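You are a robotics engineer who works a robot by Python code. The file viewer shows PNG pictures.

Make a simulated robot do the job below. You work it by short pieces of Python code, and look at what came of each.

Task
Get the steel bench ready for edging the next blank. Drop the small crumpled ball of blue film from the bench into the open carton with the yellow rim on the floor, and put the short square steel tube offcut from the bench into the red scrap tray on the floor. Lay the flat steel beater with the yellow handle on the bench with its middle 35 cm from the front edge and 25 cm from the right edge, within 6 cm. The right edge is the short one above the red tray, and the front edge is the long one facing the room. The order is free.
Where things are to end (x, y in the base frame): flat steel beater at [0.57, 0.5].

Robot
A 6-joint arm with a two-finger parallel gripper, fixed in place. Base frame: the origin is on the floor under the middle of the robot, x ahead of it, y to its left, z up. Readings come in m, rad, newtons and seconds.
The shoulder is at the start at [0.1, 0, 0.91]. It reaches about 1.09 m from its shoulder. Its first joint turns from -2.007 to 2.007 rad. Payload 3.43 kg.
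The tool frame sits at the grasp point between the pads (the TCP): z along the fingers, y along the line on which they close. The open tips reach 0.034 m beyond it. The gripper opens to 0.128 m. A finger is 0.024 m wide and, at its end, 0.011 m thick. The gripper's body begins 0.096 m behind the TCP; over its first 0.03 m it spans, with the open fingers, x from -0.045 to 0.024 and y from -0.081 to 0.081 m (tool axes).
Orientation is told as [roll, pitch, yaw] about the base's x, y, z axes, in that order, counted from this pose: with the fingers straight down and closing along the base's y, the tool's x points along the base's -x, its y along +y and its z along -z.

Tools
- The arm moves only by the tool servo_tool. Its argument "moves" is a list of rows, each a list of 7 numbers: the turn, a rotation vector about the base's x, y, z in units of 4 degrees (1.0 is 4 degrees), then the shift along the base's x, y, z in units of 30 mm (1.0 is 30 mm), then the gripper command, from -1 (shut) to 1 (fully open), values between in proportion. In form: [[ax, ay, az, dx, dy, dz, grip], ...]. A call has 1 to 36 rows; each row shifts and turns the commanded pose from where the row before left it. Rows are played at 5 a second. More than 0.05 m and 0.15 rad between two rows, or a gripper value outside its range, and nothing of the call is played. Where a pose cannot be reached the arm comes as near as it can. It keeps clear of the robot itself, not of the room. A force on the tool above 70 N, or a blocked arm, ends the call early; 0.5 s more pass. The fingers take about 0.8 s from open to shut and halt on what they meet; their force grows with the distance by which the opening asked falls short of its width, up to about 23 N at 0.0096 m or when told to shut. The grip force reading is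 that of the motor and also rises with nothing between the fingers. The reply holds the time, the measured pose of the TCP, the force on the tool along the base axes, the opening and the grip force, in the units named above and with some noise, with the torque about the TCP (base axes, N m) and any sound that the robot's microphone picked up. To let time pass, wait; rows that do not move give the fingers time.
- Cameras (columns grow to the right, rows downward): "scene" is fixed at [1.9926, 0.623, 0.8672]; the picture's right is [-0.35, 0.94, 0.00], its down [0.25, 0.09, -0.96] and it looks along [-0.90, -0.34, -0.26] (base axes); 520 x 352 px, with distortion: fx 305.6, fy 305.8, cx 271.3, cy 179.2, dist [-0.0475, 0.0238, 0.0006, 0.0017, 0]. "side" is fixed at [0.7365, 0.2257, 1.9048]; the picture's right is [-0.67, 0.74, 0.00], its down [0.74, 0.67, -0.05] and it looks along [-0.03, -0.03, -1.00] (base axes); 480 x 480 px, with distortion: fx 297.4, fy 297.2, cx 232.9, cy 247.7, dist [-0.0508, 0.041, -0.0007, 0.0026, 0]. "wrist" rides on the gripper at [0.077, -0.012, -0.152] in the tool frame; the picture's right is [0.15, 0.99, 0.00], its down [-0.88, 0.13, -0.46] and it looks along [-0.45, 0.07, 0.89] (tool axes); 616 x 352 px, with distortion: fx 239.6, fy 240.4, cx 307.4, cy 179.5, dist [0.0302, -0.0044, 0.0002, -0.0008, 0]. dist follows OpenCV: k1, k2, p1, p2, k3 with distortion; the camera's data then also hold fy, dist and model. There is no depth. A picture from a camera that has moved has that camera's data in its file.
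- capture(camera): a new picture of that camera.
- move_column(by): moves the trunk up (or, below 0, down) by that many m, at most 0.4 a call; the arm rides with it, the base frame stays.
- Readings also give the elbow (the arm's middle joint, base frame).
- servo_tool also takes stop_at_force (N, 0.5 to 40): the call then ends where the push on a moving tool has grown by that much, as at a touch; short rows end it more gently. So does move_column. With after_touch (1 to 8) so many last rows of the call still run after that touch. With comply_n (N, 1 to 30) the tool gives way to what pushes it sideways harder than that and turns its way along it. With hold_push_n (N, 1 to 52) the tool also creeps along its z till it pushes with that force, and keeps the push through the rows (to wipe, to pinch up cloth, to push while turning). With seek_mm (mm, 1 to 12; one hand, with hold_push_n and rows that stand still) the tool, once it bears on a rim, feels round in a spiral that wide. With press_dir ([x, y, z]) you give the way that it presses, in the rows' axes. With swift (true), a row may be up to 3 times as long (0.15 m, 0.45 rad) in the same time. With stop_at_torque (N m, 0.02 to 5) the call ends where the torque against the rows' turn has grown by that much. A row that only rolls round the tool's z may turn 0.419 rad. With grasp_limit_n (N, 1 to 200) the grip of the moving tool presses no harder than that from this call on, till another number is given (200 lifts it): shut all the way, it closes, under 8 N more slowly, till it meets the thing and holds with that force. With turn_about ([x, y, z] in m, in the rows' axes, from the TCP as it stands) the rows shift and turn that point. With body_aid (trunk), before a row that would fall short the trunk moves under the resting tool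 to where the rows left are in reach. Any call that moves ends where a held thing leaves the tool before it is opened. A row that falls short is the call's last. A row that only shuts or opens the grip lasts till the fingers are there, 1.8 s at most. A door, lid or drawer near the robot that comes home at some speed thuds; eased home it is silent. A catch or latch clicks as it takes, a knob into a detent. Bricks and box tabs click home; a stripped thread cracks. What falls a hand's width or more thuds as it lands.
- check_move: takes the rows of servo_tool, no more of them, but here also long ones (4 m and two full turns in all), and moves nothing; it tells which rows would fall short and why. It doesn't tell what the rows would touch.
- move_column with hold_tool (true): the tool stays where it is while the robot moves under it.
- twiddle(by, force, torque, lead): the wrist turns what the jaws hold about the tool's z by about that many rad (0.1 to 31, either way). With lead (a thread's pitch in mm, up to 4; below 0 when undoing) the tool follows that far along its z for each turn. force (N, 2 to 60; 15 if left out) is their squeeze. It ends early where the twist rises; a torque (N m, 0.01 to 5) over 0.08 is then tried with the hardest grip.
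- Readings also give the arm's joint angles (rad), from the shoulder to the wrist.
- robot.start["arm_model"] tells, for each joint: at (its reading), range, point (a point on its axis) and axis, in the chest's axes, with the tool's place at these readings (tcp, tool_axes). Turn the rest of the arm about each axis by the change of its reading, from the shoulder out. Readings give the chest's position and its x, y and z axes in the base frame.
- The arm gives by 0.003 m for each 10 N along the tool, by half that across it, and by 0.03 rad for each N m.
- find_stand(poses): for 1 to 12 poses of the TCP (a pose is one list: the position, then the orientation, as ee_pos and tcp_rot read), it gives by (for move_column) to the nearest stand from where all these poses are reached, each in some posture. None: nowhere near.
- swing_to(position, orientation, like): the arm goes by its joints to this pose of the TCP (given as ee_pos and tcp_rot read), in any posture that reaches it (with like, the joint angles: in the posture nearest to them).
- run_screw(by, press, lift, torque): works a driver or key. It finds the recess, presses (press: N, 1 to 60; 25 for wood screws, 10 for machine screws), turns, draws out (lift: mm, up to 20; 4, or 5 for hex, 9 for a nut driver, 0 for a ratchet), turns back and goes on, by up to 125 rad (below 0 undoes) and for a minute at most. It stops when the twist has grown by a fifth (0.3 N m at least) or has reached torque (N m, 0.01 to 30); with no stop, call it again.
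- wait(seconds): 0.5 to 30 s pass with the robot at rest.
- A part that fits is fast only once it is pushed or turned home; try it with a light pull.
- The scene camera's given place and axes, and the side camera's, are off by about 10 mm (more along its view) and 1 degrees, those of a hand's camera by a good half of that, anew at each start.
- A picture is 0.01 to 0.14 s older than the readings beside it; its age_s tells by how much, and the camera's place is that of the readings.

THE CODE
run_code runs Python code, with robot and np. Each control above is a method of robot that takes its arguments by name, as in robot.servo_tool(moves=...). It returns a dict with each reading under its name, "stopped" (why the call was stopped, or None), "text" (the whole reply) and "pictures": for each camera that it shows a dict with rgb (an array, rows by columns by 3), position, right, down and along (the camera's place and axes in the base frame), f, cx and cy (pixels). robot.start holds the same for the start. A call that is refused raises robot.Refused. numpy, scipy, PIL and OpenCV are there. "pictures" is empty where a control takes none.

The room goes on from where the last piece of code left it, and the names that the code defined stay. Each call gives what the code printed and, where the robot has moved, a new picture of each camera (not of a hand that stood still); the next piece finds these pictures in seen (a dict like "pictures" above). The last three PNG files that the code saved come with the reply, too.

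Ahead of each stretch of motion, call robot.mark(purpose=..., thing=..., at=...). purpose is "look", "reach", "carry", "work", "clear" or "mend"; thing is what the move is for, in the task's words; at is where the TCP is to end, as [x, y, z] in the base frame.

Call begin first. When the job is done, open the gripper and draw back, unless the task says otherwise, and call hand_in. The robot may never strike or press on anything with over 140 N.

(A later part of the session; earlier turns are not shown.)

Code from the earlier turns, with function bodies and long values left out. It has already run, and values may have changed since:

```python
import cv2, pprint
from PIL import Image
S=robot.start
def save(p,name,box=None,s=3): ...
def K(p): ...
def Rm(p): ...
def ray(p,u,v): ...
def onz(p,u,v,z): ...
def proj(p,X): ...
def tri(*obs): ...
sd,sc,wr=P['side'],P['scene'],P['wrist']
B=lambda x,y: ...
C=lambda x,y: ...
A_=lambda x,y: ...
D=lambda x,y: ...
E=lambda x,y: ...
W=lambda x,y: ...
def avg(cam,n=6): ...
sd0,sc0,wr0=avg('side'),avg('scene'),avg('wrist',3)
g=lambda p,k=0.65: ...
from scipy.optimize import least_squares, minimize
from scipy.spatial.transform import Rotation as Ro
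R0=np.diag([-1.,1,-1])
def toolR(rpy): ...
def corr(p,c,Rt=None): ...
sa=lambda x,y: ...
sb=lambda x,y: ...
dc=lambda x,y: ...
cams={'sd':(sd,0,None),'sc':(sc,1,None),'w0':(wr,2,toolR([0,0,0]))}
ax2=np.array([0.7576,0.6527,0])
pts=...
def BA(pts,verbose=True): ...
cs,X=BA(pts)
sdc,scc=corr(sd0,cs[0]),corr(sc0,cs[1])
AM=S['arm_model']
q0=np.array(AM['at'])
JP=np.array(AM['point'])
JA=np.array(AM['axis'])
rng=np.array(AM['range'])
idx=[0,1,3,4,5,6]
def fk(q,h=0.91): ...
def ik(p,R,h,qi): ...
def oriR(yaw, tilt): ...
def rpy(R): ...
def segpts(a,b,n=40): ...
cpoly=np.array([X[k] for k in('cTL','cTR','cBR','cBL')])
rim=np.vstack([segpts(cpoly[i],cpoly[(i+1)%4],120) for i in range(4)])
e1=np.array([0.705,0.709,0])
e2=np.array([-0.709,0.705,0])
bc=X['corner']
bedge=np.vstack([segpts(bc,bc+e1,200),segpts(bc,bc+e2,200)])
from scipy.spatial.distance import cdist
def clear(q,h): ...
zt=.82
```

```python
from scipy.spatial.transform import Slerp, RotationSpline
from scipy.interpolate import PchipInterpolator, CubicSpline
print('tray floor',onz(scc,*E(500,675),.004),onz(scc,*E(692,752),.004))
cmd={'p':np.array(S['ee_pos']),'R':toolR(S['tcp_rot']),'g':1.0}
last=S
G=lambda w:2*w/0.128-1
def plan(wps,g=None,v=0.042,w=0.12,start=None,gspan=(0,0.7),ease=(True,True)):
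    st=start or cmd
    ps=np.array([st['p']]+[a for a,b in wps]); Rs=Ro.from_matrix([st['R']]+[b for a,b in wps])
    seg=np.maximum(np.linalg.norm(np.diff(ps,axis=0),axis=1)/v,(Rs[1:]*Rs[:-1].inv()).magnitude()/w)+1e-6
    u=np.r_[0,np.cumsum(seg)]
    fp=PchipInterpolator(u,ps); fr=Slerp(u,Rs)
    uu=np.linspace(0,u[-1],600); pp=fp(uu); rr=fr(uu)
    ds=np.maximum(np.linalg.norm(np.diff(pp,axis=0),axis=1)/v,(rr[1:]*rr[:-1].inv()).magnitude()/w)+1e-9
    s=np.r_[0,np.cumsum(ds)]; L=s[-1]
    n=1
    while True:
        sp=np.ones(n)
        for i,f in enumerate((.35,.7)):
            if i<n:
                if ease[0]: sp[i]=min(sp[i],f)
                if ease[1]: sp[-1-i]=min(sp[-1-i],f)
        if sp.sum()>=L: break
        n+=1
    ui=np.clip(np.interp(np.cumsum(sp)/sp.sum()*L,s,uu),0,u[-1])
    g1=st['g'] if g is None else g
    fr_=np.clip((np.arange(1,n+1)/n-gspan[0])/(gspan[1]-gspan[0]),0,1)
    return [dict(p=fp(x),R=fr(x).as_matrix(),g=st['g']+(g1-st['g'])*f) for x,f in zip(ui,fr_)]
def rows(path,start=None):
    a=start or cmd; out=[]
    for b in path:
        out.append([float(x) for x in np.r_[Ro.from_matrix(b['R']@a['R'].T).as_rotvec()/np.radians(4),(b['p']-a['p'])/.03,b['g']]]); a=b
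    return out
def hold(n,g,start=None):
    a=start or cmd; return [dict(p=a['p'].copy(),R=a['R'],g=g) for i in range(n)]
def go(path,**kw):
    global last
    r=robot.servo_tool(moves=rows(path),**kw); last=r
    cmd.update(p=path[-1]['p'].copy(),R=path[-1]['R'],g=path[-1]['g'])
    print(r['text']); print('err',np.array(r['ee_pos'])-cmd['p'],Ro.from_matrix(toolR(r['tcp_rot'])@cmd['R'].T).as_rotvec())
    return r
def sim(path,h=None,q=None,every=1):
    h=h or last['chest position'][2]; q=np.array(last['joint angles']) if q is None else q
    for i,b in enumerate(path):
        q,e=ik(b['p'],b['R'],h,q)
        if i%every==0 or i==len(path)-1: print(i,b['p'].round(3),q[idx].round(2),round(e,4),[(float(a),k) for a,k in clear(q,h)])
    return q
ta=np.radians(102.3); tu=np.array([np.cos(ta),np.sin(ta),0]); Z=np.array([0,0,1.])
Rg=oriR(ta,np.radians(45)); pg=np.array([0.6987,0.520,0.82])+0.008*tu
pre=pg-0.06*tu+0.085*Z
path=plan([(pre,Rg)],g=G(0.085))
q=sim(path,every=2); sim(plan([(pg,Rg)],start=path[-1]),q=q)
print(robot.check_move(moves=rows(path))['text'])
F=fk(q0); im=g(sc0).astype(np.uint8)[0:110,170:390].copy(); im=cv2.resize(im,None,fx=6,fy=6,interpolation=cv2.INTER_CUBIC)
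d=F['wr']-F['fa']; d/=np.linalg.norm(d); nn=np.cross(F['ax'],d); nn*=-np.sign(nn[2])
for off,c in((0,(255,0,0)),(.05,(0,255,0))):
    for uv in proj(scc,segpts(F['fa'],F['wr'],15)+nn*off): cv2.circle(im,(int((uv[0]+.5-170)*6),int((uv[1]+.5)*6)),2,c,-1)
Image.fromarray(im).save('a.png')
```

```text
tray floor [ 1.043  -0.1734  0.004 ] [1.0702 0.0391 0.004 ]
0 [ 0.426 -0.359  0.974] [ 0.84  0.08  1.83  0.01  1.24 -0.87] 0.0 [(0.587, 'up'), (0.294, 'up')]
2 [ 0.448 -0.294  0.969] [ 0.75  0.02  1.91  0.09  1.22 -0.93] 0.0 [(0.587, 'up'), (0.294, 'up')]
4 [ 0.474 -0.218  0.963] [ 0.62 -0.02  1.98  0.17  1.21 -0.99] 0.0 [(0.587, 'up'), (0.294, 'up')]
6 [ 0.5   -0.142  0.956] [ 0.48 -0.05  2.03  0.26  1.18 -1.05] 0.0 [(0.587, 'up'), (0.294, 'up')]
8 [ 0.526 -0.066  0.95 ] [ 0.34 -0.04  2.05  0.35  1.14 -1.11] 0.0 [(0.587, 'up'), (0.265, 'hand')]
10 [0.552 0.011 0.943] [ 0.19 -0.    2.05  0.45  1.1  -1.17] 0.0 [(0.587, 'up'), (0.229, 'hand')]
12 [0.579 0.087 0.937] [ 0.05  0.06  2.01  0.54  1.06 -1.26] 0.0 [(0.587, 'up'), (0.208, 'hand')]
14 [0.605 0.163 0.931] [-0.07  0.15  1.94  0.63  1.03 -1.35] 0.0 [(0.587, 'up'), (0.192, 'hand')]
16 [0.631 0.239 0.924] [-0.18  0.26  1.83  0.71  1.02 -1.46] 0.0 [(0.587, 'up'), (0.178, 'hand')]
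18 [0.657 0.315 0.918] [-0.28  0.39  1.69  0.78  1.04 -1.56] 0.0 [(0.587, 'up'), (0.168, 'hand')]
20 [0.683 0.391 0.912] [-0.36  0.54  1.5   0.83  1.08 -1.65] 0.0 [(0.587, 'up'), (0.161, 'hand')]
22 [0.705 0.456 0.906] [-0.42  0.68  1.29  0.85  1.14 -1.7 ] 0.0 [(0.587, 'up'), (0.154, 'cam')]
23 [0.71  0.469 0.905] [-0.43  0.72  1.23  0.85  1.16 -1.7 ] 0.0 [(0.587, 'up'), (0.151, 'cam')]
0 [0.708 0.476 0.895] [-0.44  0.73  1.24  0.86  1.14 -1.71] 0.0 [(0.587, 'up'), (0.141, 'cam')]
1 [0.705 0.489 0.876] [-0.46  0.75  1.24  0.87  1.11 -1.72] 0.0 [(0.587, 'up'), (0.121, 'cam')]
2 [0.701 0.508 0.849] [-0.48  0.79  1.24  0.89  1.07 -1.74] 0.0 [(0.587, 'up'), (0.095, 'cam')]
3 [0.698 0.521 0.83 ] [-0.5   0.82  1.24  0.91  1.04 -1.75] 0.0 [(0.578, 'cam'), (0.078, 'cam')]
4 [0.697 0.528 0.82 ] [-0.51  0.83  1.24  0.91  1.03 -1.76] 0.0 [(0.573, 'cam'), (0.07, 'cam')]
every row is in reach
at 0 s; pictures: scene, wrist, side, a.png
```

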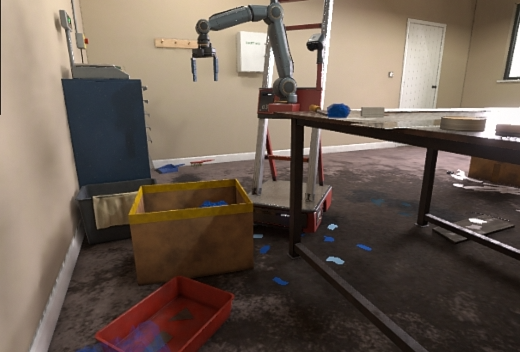

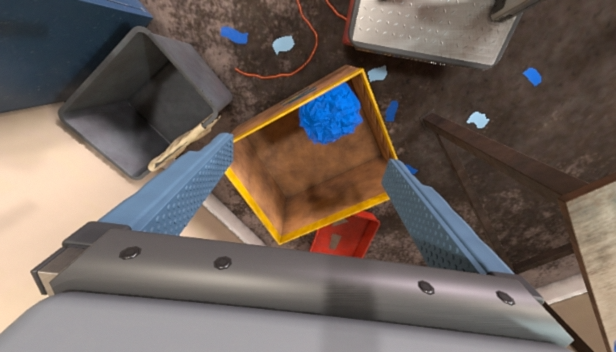

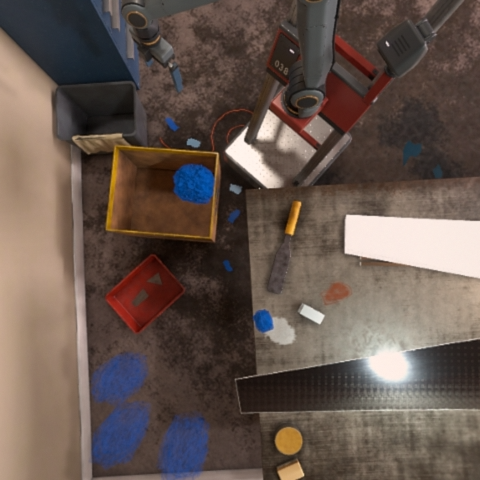

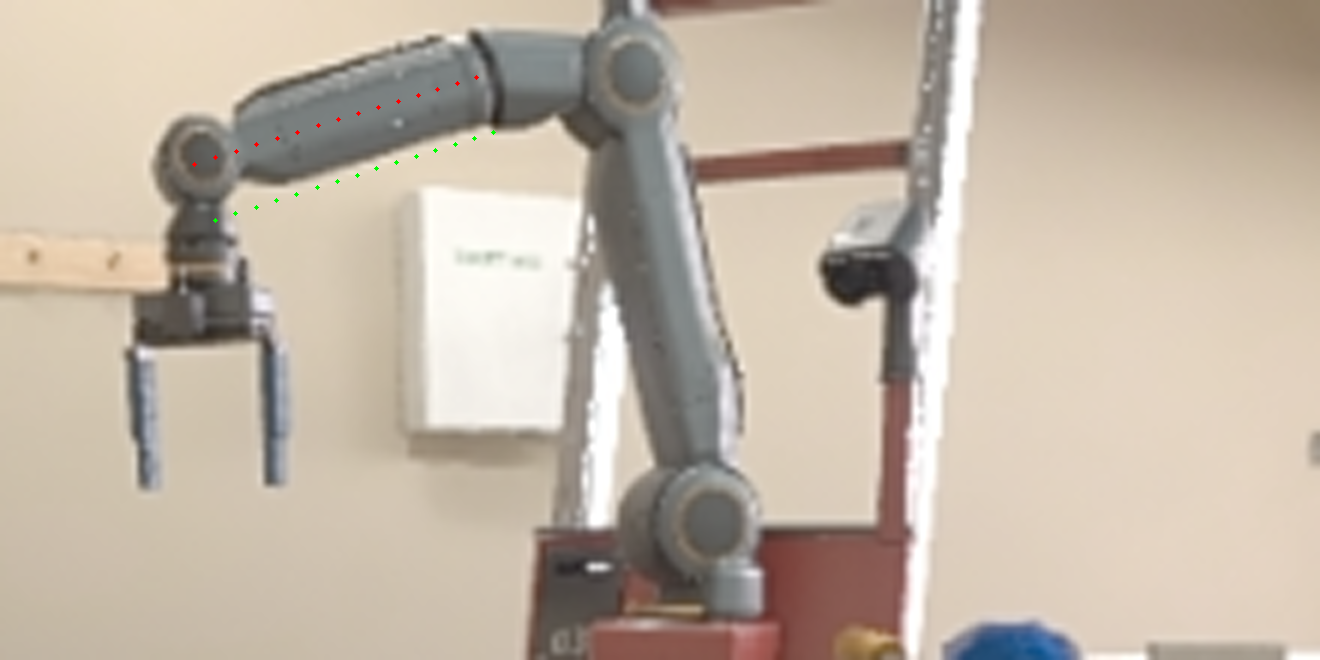

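```python
robot.mark(purpose="reach",thing="short square steel tube offcut",at=[float(x) for x in pg])
r=go(path)
w1=avg('wrist',3); w1R=toolR(r['tcp_rot'])
save(w1,'a.png',None,2.2)
```

```text
t: 5.5
ee_pos: [0.71, 0.4705, 0.9031]
tcp_rot: [0.005, -0.786, 1.783]
contact_force: [0.1, -0.2, 0.4]
moment: [0.01, 0.01, -0.01]
width: 0.0848
grip_force: 0.1
joint angles: [-0.429, 0.724, 0.0, 1.225, 0.853, 1.162, -1.702]
elbow: [0.3786, 0.1272, 1.1963]
joints allow a turn about the tool's z of: [4.712, -1.222]
trunk travel left (down, up): [-0.425, 0.365]
chest position: [0.0996, -0.0, 0.9099]
chest axes: [[1.0, 0.0, 0.0], [0.0, 1.0, -0.0001], [0.0, 0.0001, 1.0]]
err [ 0.0002  0.0013 -0.0019] [-0.0002  0.0036  0.0011]
at 5 s; pictures: scene, wrist, side, a.png
```

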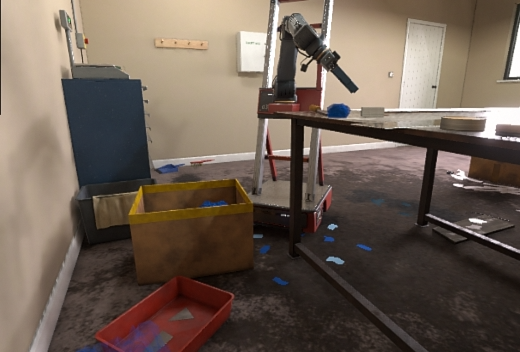

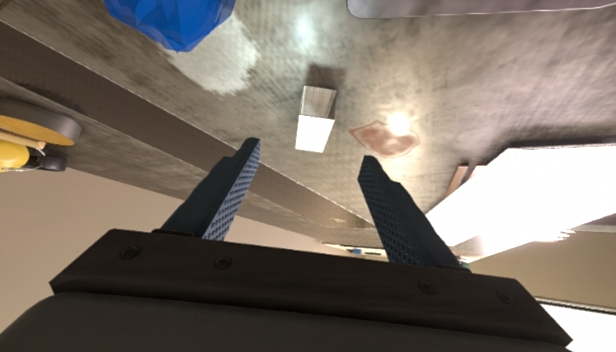

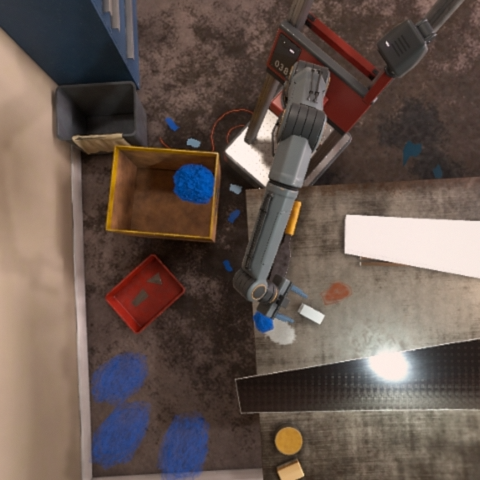

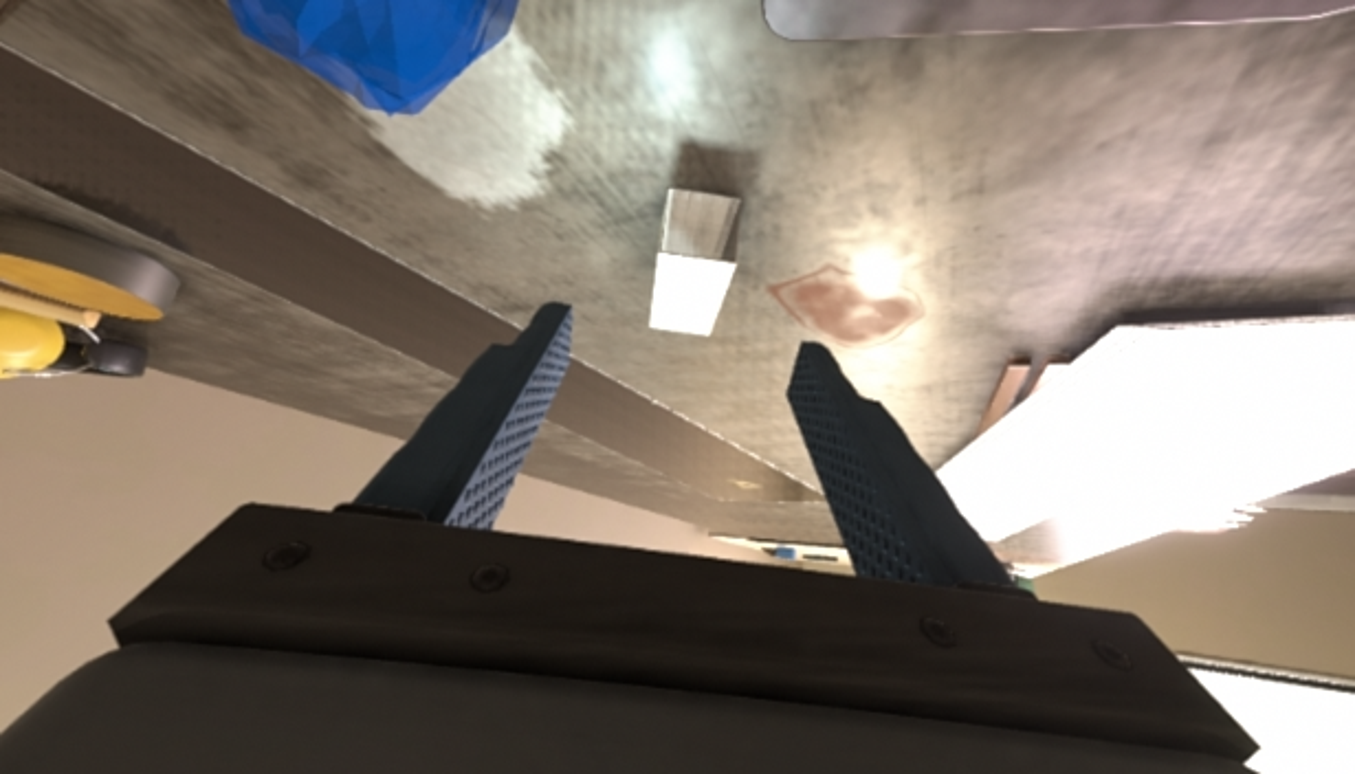

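```python
V=lambda x,y:(x/2.2-.5,y/2.2-.5)
cams['w1']=(w1,2,w1R)
pts['t1']=([('sd',B(442,803)),('w1',V(737,262))],None)
pts['t2']=([('sd',B(570,873)),('w1',V(711,336))],None)
pts['t3']=([('sd',B(541,927)),('w1',V(650,328)),('sc',sb(925,44))],None)
pts['t4']=([('sd',B(416,857)),('w1',V(657,252)),('sc',sb(789,43))],None)
pts['t4b']=([('w1',V(668,188)),('sc',sb(789,100))],None)
pts['sheet']=([('sd',B(688,498)),('w1',V(1115,326))],None)
cs,X=BA(pts)
sdc,scc=corr(sd0,cs[0]),corr(sc0,cs[1]); w1c=corr(w1,cs[2],w1R)
Fp=np.array(r['ee_pos'])
for s in(-1,1): print('tip px',(proj(w1c,Fp+w1R@np.array([.012,s*.0424,.034]))[0]+.5)*2.2,(proj(w1,Fp+w1R@np.array([.012,s*.0424,.034]))[0]+.5)*2.2)
print([onz(w1c,*V(*a),.78) for a in[(668,188),(740,198)]])
s1=avg('scene',4); save(g(s1),'a.png',(260,0,400,130),8)
```

```text
[[-0.0039 -0.0038  0.0092 -0.0012 -0.0016 -0.007 ]
 [-0.002   0.0001 -0.0015  0.0018 -0.0063 -0.0027]
 [ 0.0012 -0.0015 -0.0021  0.0051 -0.0053 -0.0063]] 14.108130544976177
f+ [ 0.4206 -0.3011  0.9415] [('sc', 0.3), ('sd', 0.3)]
f- [ 0.4214 -0.4414  0.9418] [('sc', 0.3), ('sd', 0.2)]
shc [0.1489 0.0439 0.9114] [('sc', 0.8), ('sd', 0.6)]
wrc [ 0.448  -0.3479  1.2263] [('sc', 0.0), ('sd', 0.2)]
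elc [ 0.2082 -0.0192  1.3231] [('sc', 0.1), ('sd', 0.6)]
s1 [ 0.3686 -0.0845  0.001 ] [('sd', 0.2), ('w0', 0.2), ('sc', 0.1)]
s2 [0.5086 0.0253 0.0009] [('sd', 0.2), ('w0', 0.5), ('sc', 0.2)]
s3 [0.7773 0.2106 0.0007] [('sd', 0.6), ('sc', 0.4)]
s4 [ 0.323  -0.6943  0.001 ] [('sd', 0.3), ('w0', 0.5)]
s5 [ 0.3224 -0.4955  0.0011] [('sd', 0.3), ('w0', 0.5)]
s6 [0.489  0.4286 0.0006] [('sc', 0.2), ('w0', 0.2)]
s7 [0.2846 0.5641 0.0008] [('sc', 0.1), ('w0', 0.1)]
cTL [ 0.6897 -0.6731  0.3614] [('sd', 0.1), ('sc', 0.1)]
cTR [ 0.3547 -0.2254  0.3598] [('sd', 0.3), ('sc', 0.1), ('w0', 0.5)]
cBR [0.7209 0.0526 0.361 ] [('sd', 1.2), ('sc', 1.0)]
cBL [ 1.0533 -0.397   0.3608] [('sd', 0.3), ('sc', 0.2), ('w0', 0.9)]
tT [ 1.0292 -0.1854  0.0902] [('sd', 0.5), ('sc', 0.3)]
tR [1.0596 0.1102 0.0893] [('sd', 0.4), ('sc', 0.2), ('w0', 1.3)]
tL [ 1.4246 -0.2231  0.0906] [('sd', 0.2), ('sc', 0.1)]
corner [0.4933 0.0717 0.7789] [('sd', 0.2), ('sc', 0.2), ('w0', 0.2)]
ball [0.8236 0.4487 0.8079] [('sd', 0.3), ('sc', 0.3)]
tubetop [0.6865 0.5638 0.8183] [('sd', 0.0), ('sc', 0.0)]
tape [1.0914 0.8047 0.8117] [('sd', 0.1), ('sc', 0.1)]
t1 [0.6788 0.5149 0.8188] [('sd', 0.1), ('w1', 0.0)]
t2 [0.6579 0.6018 0.8172] [('sd', 0.4), ('w1', 0.4)]
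t3 [0.6959 0.6083 0.8188] [('sd', 0.5), ('w1', 0.2), ('sc', 0.4)]
t4 [0.7155 0.5238 0.8194] [('sd', 0.4), ('w1', 0.3), ('sc', 0.4)]
t4b [0.7144 0.5252 0.782 ] [('w1', 0.1), ('sc', 0.1)]
sheet [0.4298 0.515  0.7891] [('sd', 0.2), ('w1', 0.1)]
tip px [579.8048 307.1065] [573.0962 308.389 ]
tip px [801.0176 340.4617] [797.3904 340.4198]
[array([0.7138, 0.5278, 0.78  ]), array([0.6786, 0.5187, 0.78  ])]
at 5 s; pictures: a.png
```

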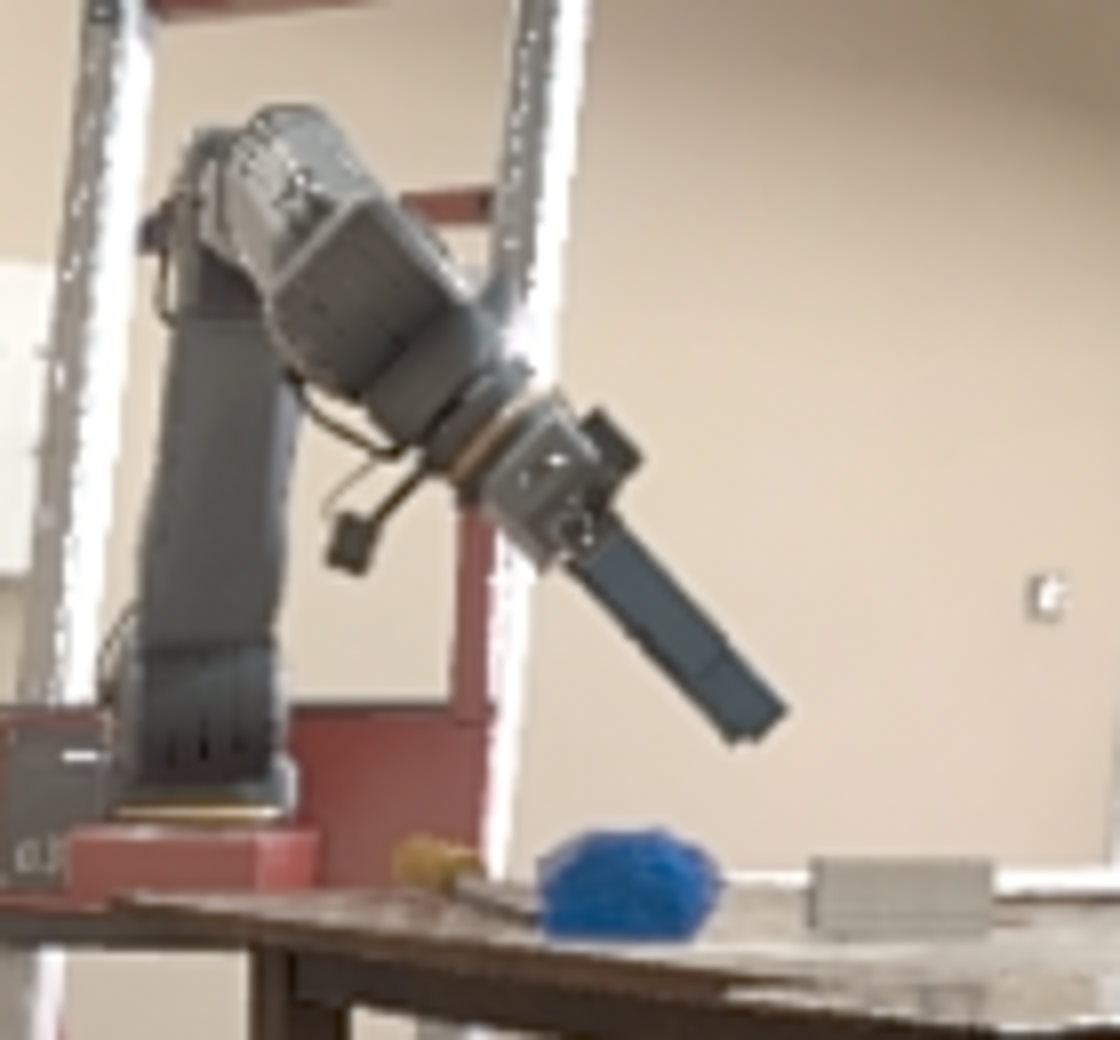

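```python
ta=np.radians(103.0); tu=np.array([np.cos(ta),np.sin(ta),0])
Rg=oriR(ta,np.radians(45)); pg=np.array([0.697,0.5194,0.8215])+0.009*tu
robot.mark(purpose="reach",thing="short square steel tube offcut",at=[float(x) for x in pg])
path=plan([(pg,Rg)],v=0.028)
path+=hold(1,-1,path[-1])
r=go(path)
w2=avg('wrist',2); save(w2,'a.png',None,2)
s1=avg('scene',3); save(g(s1),'b.png',(300,40,400,130),8)
```

```text
t: 8.4
ee_pos: [0.6958, 0.5307, 0.8221]
tcp_rot: [0.008, -0.786, 1.79]
contact_force: [0.3, 0.6, 0.0]
moment: [0.03, 0.01, 0.03]
width: 0.0377
grip_force: 22.8
joint angles: [-0.513, 0.84, 0.0, 1.22, 0.904, 1.042, -1.747]
elbow: [0.3962, 0.1649, 1.16]
joints allow a turn about the tool's z of: [4.712, -1.222]
trunk travel left (down, up): [-0.425, 0.365]
chest position: [0.0997, -0.0, 0.9098]
chest axes: [[1.0, 0.0, -0.0001], [0.0, 1.0, -0.0001], [0.0001, 0.0001, 1.0]]
err [0.0008 0.0025 0.0006] [-0.0007  0.0056 -0.002 ]
at 8 s; pictures: scene, wrist, side, a.png, b.png
```

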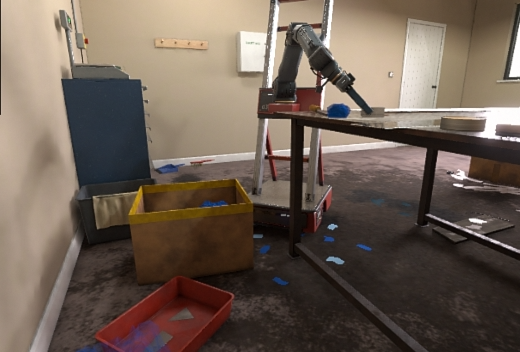

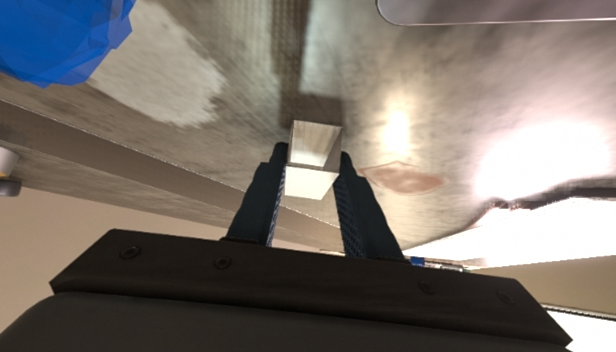

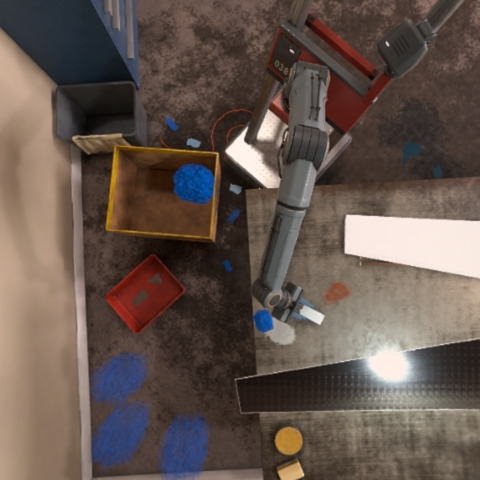

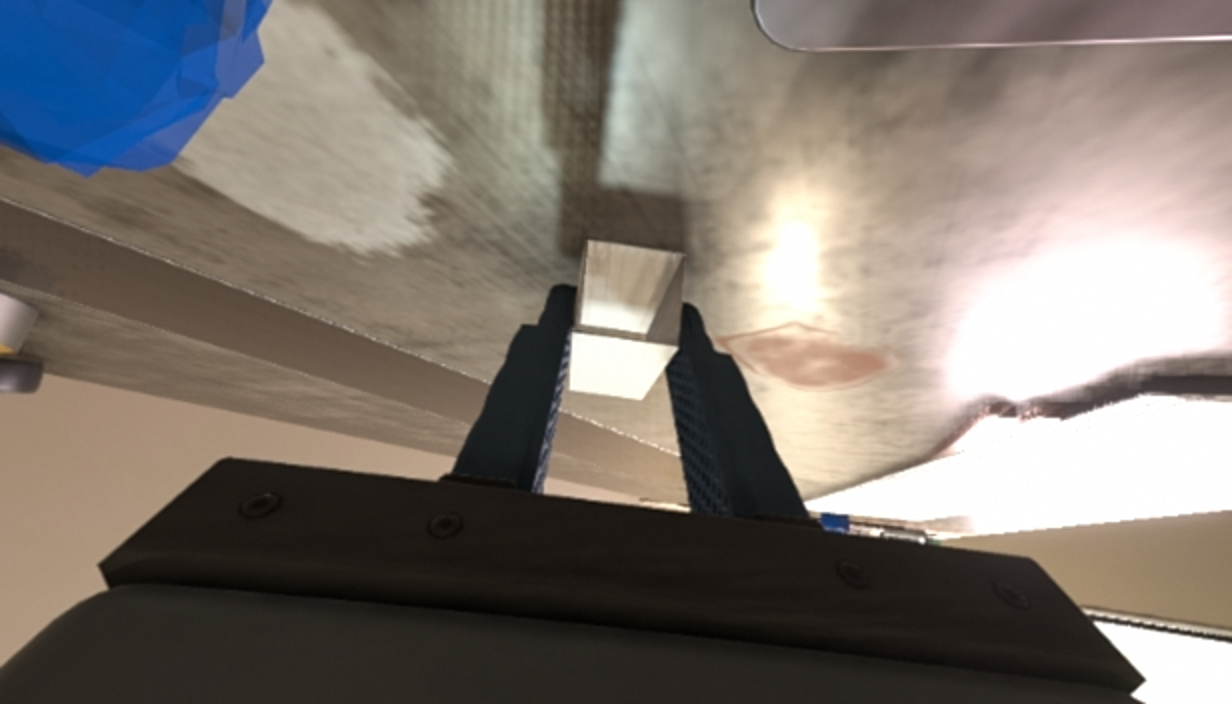

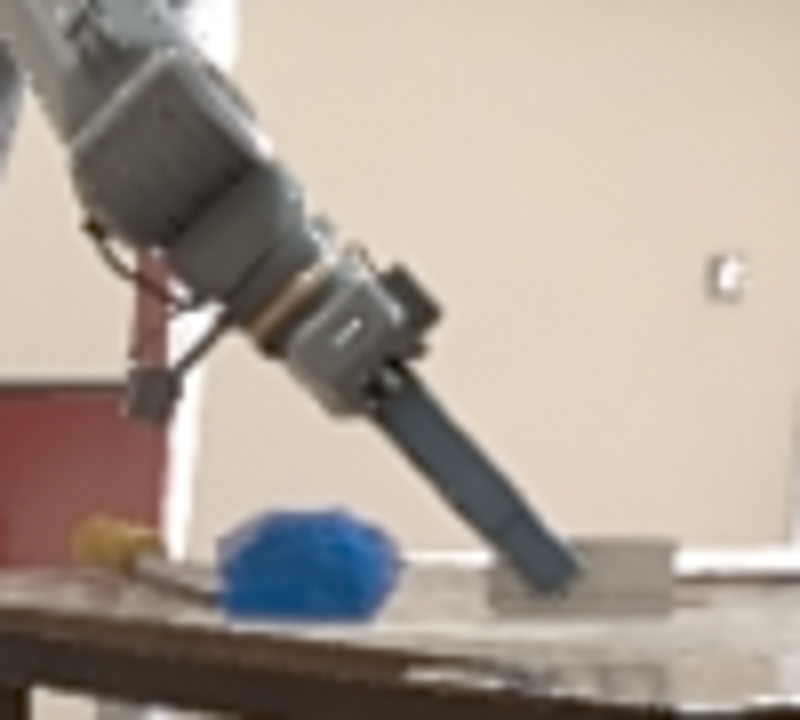

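```python
def polar(r,az,z): a=np.radians(az); return np.array([0.1+r*np.cos(a),r*np.sin(a),z])
for az,rr in((-6,.982),(-4,.984),(0,.989),(2,.992),(3,.993)):
    res=[]
    for tl in(43,45,47):
      for Lw in(.83,.836,.84):
        t=np.radians(tl); rw=rr-.251*np.sin(t)
        dz=np.sqrt(Lw**2-rw**2)+.251*np.cos(t)
        q,e=ik(polar(rr,az,.55-dz),oriR(np.radians(az),t),.55,[0,1.5,0,.5,0,.4,0])
        for h in np.arange(.49,.7,.005):
            c=clear(q,h)
            if c[0][0]>=.017: res.append((round(h-dz,3),tl,Lw,round(h,3),c[0],q[idx].round(2))); break
    res.sort(key=lambda a:a[0]); print(az,[(float(a[0]),a[1],a[2],float(a[3]),a[4][1]) for a in res])
    q=ik(polar(rr,az,.55-.345),oriR(np.radians(az),np.radians(45)),.55,[0,1.5,0,.5,0,.4,0])[0]
    print('   bench gap while sinking',min(clear(q,h)[1] for h in np.arange(.55,.92,.01)))
save(seen['side'],'a.png',(230,40,370,240),6)
```

```text
-6 [(0.209, 43, 0.83, 0.57, 'fore'), (0.212, 43, 0.84, 0.615, 'fore'), (0.213, 43, 0.836, 0.6, 'fore'), (0.218, 45, 0.83, 0.6, 'fore'), (0.22, 45, 0.836, 0.625, 'fore'), (0.221, 45, 0.84, 0.64, 'fore'), (0.227, 47, 0.83, 0.625, 'fore'), (0.228, 47, 0.84, 0.66, 'fore'), (0.231, 47, 0.836, 0.65, 'fore')]
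   bench gap while sinking (np.float64(0.031), 'elb')
-4 [(0.198, 43, 0.83, 0.55, 'fore'), (0.199, 43, 0.84, 0.595, 'fore'), (0.201, 43, 0.836, 0.58, 'fore'), (0.206, 45, 0.83, 0.58, 'fore'), (0.207, 45, 0.836, 0.605, 'fore'), (0.208, 45, 0.84, 0.62, 'fore'), (0.213, 47, 0.836, 0.625, 'fore'), (0.214, 47, 0.83, 0.605, 'fore'), (0.214, 47, 0.84, 0.64, 'fore')]
   bench gap while sinking (np.float64(0.017), 'elb')
0 [(0.178, 43, 0.836, 0.535, 'fore'), (0.18, 43, 0.83, 0.505, 'fore'), (0.183, 45, 0.83, 0.535, 'fore'), (0.185, 43, 0.84, 0.56, 'fore'), (0.186, 45, 0.84, 0.58, 'fore'), (0.187, 45, 0.836, 0.565, 'fore'), (0.188, 47, 0.83, 0.56, 'fore'), (0.19, 47, 0.836, 0.585, 'fore'), (0.195, 47, 0.84, 0.605, 'fore')]
   bench gap while sinking (np.float64(-0.01), 'elb')
2 [(0.173, 43, 0.836, 0.515, 'fore'), (0.173, 45, 0.83, 0.51, 'fore'), (0.174, 45, 0.836, 0.54, 'fore'), (0.176, 47, 0.83, 0.535, 'fore'), (0.177, 45, 0.84, 0.56, 'fore'), (0.178, 43, 0.84, 0.54, 'fore'), (0.181, 47, 0.836, 0.565, 'fore'), (0.183, 43, 0.83, 0.49, 'fore'), (0.186, 47, 0.84, 0.585, 'fore')]
   bench gap while sinking (np.float64(-0.022), 'elb')
3 [(0.168, 43, 0.836, 0.505, 'fore'), (0.173, 43, 0.84, 0.53, 'fore'), (0.173, 45, 0.83, 0.505, 'fore'), (0.174, 45, 0.836, 0.535, 'fore'), (0.175, 47, 0.83, 0.53, 'fore'), (0.175, 47, 0.836, 0.555, 'fore'), (0.176, 45, 0.84, 0.555, 'fore'), (0.179, 47, 0.84, 0.575, 'fore'), (0.19, 43, 0.83, 0.49, 'fore')]
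   bench gap while sinking (np.float64(-0.028), 'elb')
at 8 s; pictures: a.png
```

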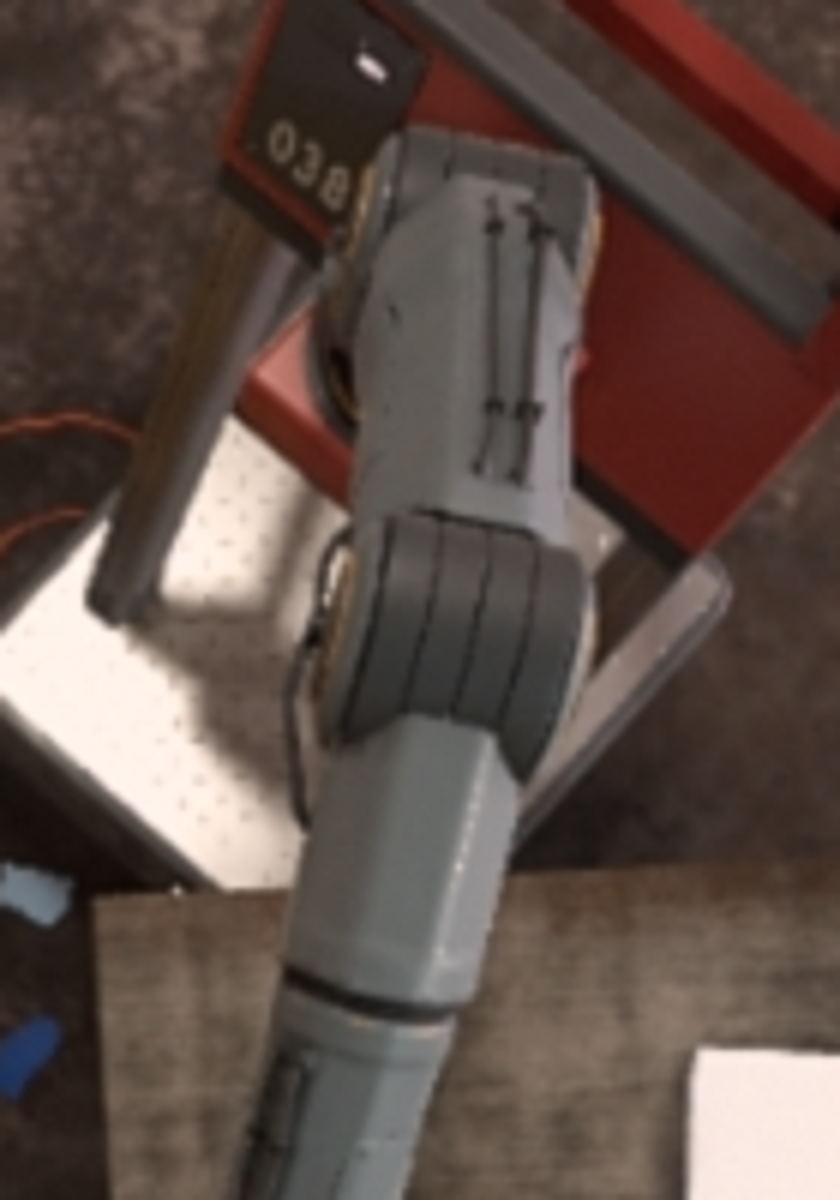

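```python
rad=np.radians; T45=rad(45)
wps=[(np.array([0.712,0.515,0.905]),oriR(rad(100),T45)),(polar(.87,20,.925),oriR(rad(52),T45)),(polar(.955,1,.76),oriR(rad(7),T45)),(polar(.975,-4,.60),oriR(rad(-4),T45))]
path=plan(wps,v=0.04,w=0.11)
q=sim(path,every=2); print(len(path))
for h in np.arange(.91,.52,-.04): print(round(h,2),clear(q,h))
print(clear(q,.53))
st=dict(p=polar(.975,-4,.22),R=oriR(rad(-4),T45),g=-1)
sim(plan([(polar(.99,1,.176),oriR(rad(1),rad(44.5)))],start=st,v=.02),h=.53,q=q)
print(robot.check_move(moves=rows(path))['text'])
```

```text
0 [0.696 0.528 0.835] [-0.51  0.82  1.22  0.9   1.05 -1.74] 0.0 [(0.586, 'cam'), (0.084, 'cam')]
2 [0.709 0.518 0.901] [-0.49  0.76  1.17  0.85  1.11 -1.62] 0.0 [(0.587, 'up'), (0.147, 'cam')]
4 [0.748 0.483 0.914] [-0.44  0.71  1.23  0.86  0.99 -1.51] 0.0 [(0.587, 'up'), (0.16, 'cam')]
6 [0.804 0.429 0.92 ] [-0.37  0.7   1.22  0.84  0.9  -1.4 ] 0.0 [(0.587, 'up'), (0.163, 'hand')]
8 [0.859 0.371 0.924] [-0.3   0.72  1.19  0.8   0.84 -1.29] 0.0 [(0.587, 'up'), (0.178, 'hand')]
10 [0.909 0.309 0.925] [-0.23  0.74  1.15  0.74  0.76 -1.14] 0.0 [(0.587, 'up'), (0.207, 'hand')]
12 [0.951 0.243 0.916] [-0.17  0.76  1.12  0.68  0.68 -1.  ] 0.0 [(0.587, 'up'), (0.239, 'hand')]
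14 [0.987 0.178 0.887] [-0.11  0.82  1.1   0.62  0.6  -0.89] 0.0 [(0.564, 'cam'), (0.265, 'up')]
16 [1.017 0.116 0.848] [-0.06  0.89  1.06  0.56  0.51 -0.77] 0.0 [(0.523, 'cam'), (0.257, 'up')]
18 [1.042 0.057 0.8  ] [-0.01  0.97  1.02  0.44  0.41 -0.58] 0.0 [(0.474, 'cam'), (0.244, 'up')]
20 [1.058 0.003 0.744] [ 0.02  1.07  0.97  0.25  0.33 -0.32] 0.0 [(0.417, 'cam'), (0.224, 'up')]
22 [ 1.069 -0.037  0.676] [ 0.05  1.2   0.89  0.16  0.28 -0.19] 0.0 [(0.349, 'cam'), (0.189, 'up')]
24 [ 1.072 -0.063  0.613] [ 0.07  1.32  0.8   0.03  0.24 -0.04] 0.0 [(0.286, 'cam'), (0.149, 'elb')]
25 [ 1.073 -0.068  0.6  ] [0.07 1.35 0.78 0.   0.23 0.  ] 0.0 [(0.273, 'cam'), (0.139, 'elb')]
26
0.91 ((np.float64(0.274), 'cam'), (np.float64(0.14), 'elb'))
0.87 ((np.float64(0.235), 'cam'), (np.float64(0.103), 'elb'))
0.83 ((np.float64(0.197), 'cam'), (np.float64(0.069), 'elb'))
0.79 ((np.float64(0.16), 'cam'), (np.float64(0.039), 'elb'))
0.75 ((np.float64(0.124), 'cam'), (np.float64(0.019), 'elb'))
0.71 ((np.float64(0.09), 'cam'), (np.float64(0.017), 'elb'))
0.67 ((np.float64(0.062), 'cam'), (np.float64(0.033), 'elb'))
0.63 ((np.float64(0.044), 'cam'), (np.float64(0.061), 'elb'))
0.59 ((np.float64(0.045), 'cam'), (np.float64(0.095), 'elb'))
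0.55 ((np.float64(0.044), 'fore'), (np.float64(0.131), 'elb'))
((np.float64(0.028), 'fore'), (np.float64(0.149), 'elb'))
0 [ 1.074 -0.062  0.217] [ 0.06  1.36  0.77 -0.    0.24  0.  ] 0.0 [(0.028, 'fore'), (0.152, 'elb')]
1 [ 1.076 -0.05   0.211] [ 0.05  1.38  0.74 -0.    0.24  0.  ] 0.0 [(0.028, 'fore'), (0.158, 'elb')]
2 [ 1.08  -0.034  0.202] [ 0.03  1.4   0.7  -0.    0.25  0.  ] 0.0 [(0.027, 'fore'), (0.168, 'elb')]
3 [ 1.083 -0.017  0.194] [ 0.02  1.44  0.65 -0.    0.27  0.  ] 0.0 [(0.025, 'fore'), (0.18, 'elb')]
4 [ 1.086 -0.     0.185] [ 0.    1.48  0.6  -0.    0.29  0.  ] 0.0 [(0.022, 'fore'), (0.194, 'elb')]
5 [1.089 0.011 0.179] [-0.01  1.51  0.55 -0.    0.31  0.  ] 0.0 [(0.019, 'fore'), (0.206, 'elb')]
6 [1.09  0.017 0.176] [-0.02  1.52  0.52  0.    0.32  0.  ] 0.0 [(0.017, 'fore'), (0.212, 'elb')]
every row is in reach
at 8 s; pictures: scene, wrist, side
```

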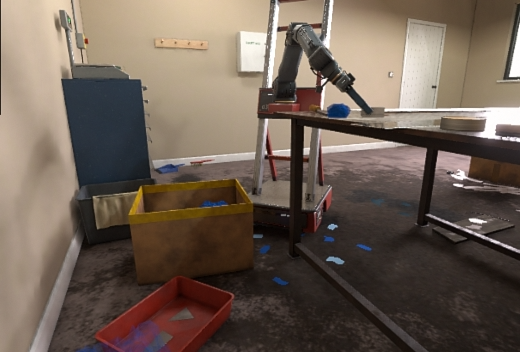

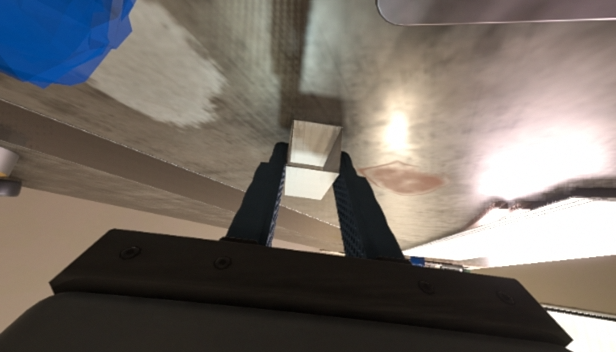

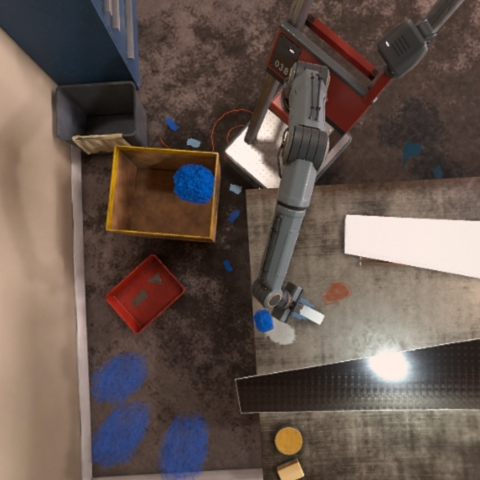

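```python
wps[-1]=(polar(.99,-4.2,.62),oriR(rad(-4.2),T45)); wps[-2]=(polar(.962,1,.77),oriR(rad(7),T45))
path=plan(wps,v=0.04,w=0.11)
robot.mark(purpose="carry",thing="short square steel tube offcut",at=[1.09,0.017,0.176])
r=go(path)
q=np.array(r['joint angles'])
print([ (round(h,2),clear(q,h)) for h in (.75,.71,.63,.59,.53)])
s2=avg('side',3); save(g(s2),'a.png',(100,80,340,340),4.5)
```

```text
t: 14.0
ee_pos: [1.0873, -0.0744, 0.6196]
tcp_rot: [0.0, -0.786, -0.077]
contact_force: [-0.1, -0.5, -1.0]
moment: [-0.01, 0.02, -0.02]
width: 0.0377
grip_force: 23.1
joint angles: [0.073, 1.374, 0.0, 0.67, -0.003, 0.312, 0.003]
elbow: [0.5206, -0.029, 0.9527]
joints allow a turn about the tool's z of: [2.967, -2.967]
trunk travel left (down, up): [-0.425, 0.365]
chest position: [0.0997, -0.0001, 0.9098]
chest axes: [[1.0, 0.0, -0.0001], [0.0, 1.0, 0.0], [0.0001, 0.0, 1.0]]
err [-0.     -0.0019 -0.0004] [-0.     -0.0006 -0.0037]
[(0.75, ((np.float64(0.145), 'cam'), (np.float64(0.018), 'elb'))), (0.71, ((np.float64(0.112), 'cam'), (np.float64(0.022), 'elb'))), (0.63, ((np.float64(0.06), 'cam'), (np.float64(0.072), 'elb'))), (0.59, ((np.float64(0.052), 'cam'), (np.float64(0.106), 'elb'))), (0.53, ((np.float64(0.046), 'fore'), (np.float64(0.16), 'elb')))]
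at 14 s; pictures: scene, wrist, side, a.png
```

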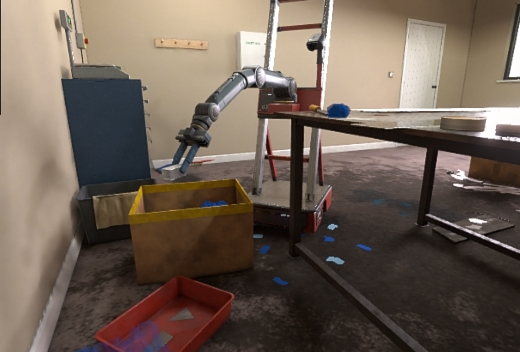

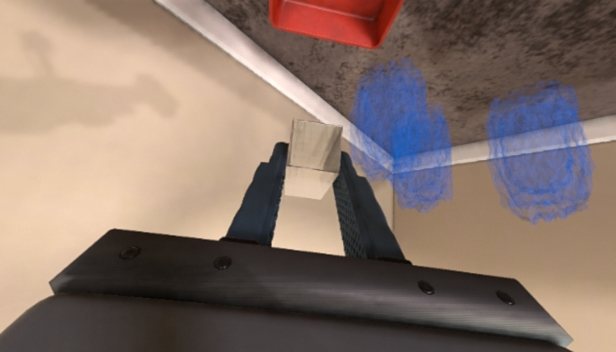

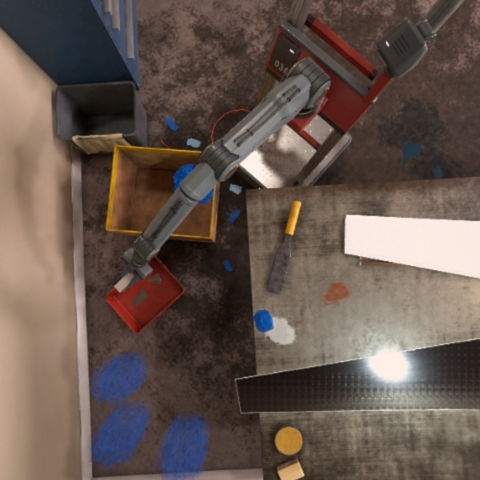

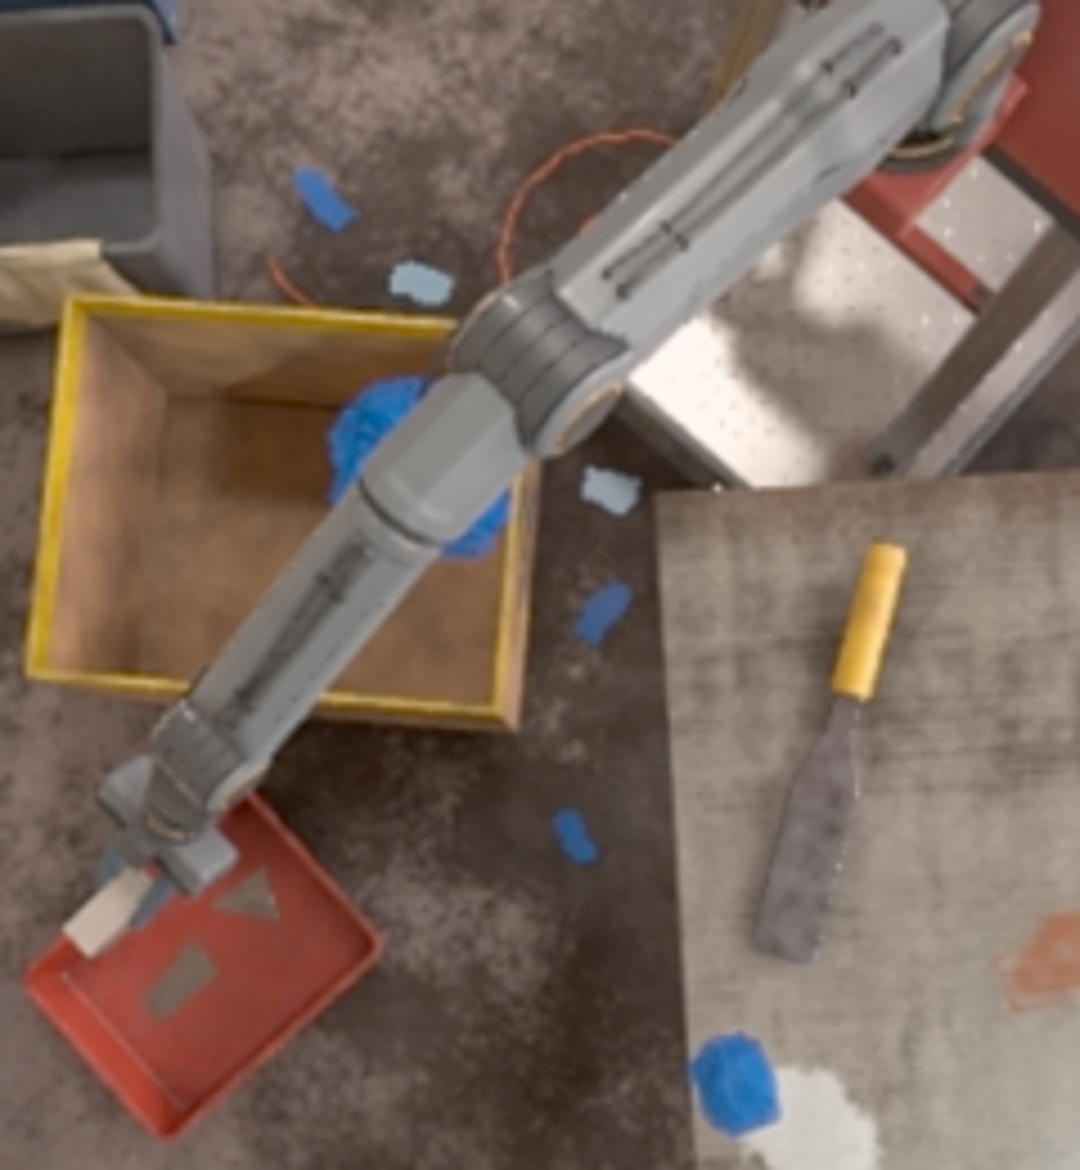

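```python
H=lambda x,y:(100+x/4.5-.5,80+y/4.5-.5)
cap=onz(sdc,*H(585,415),0.9527); print(cap,onz(sdc,*H(657,492),0.78))
w3=avg('wrist',2); w3R=toolR(r['tcp_rot'])
if cap[1]<0.05:
    r=robot.move_column(by=-0.38); last=r; print(r['text'])
    cmd['p']=cmd['p']+np.array([0,0,r['chest position'][2]-0.9098])
    s3=avg('scene',3); save(g(s3),'a.png',(110,110,330,352),4.5)
    w4=avg('wrist',2); w4R=toolR(r['tcp_rot']); save(w4,'b.png',None,2)
    s4=avg('side',3); save(g(s4),'c.png',(100,130,290,340),5)
```

```text
[0.5209 0.0172 0.9527] [0.4923 0.0713 0.78  ]
t: 18.9
ee_pos: [1.0877, -0.0729, 0.3277]
tcp_rot: [-0.001, -0.785, -0.074]
contact_force: [-0.7, 0.2, -1.3]
moment: [-0.01, 0.01, 0.01]
width: 0.0377
grip_force: 23.1
joint angles: [0.08, 1.133, 0.0, 1.19, 0.094, 0.035, -0.098]
elbow: [0.5772, -0.0311, 0.763]
out of reach, approached as far as the arm can: row 1
trunk travel left (down, up): [-0.133, 0.657]
chest position: [0.1808, -0.0005, 0.6211]
chest axes: [[1.0, 0.0, -0.0002], [0.0, 1.0, 0.0], [0.0002, 0.0, 1.0]]
at 19 s; pictures: scene, wrist, side, a.png, b.png, c.png
```

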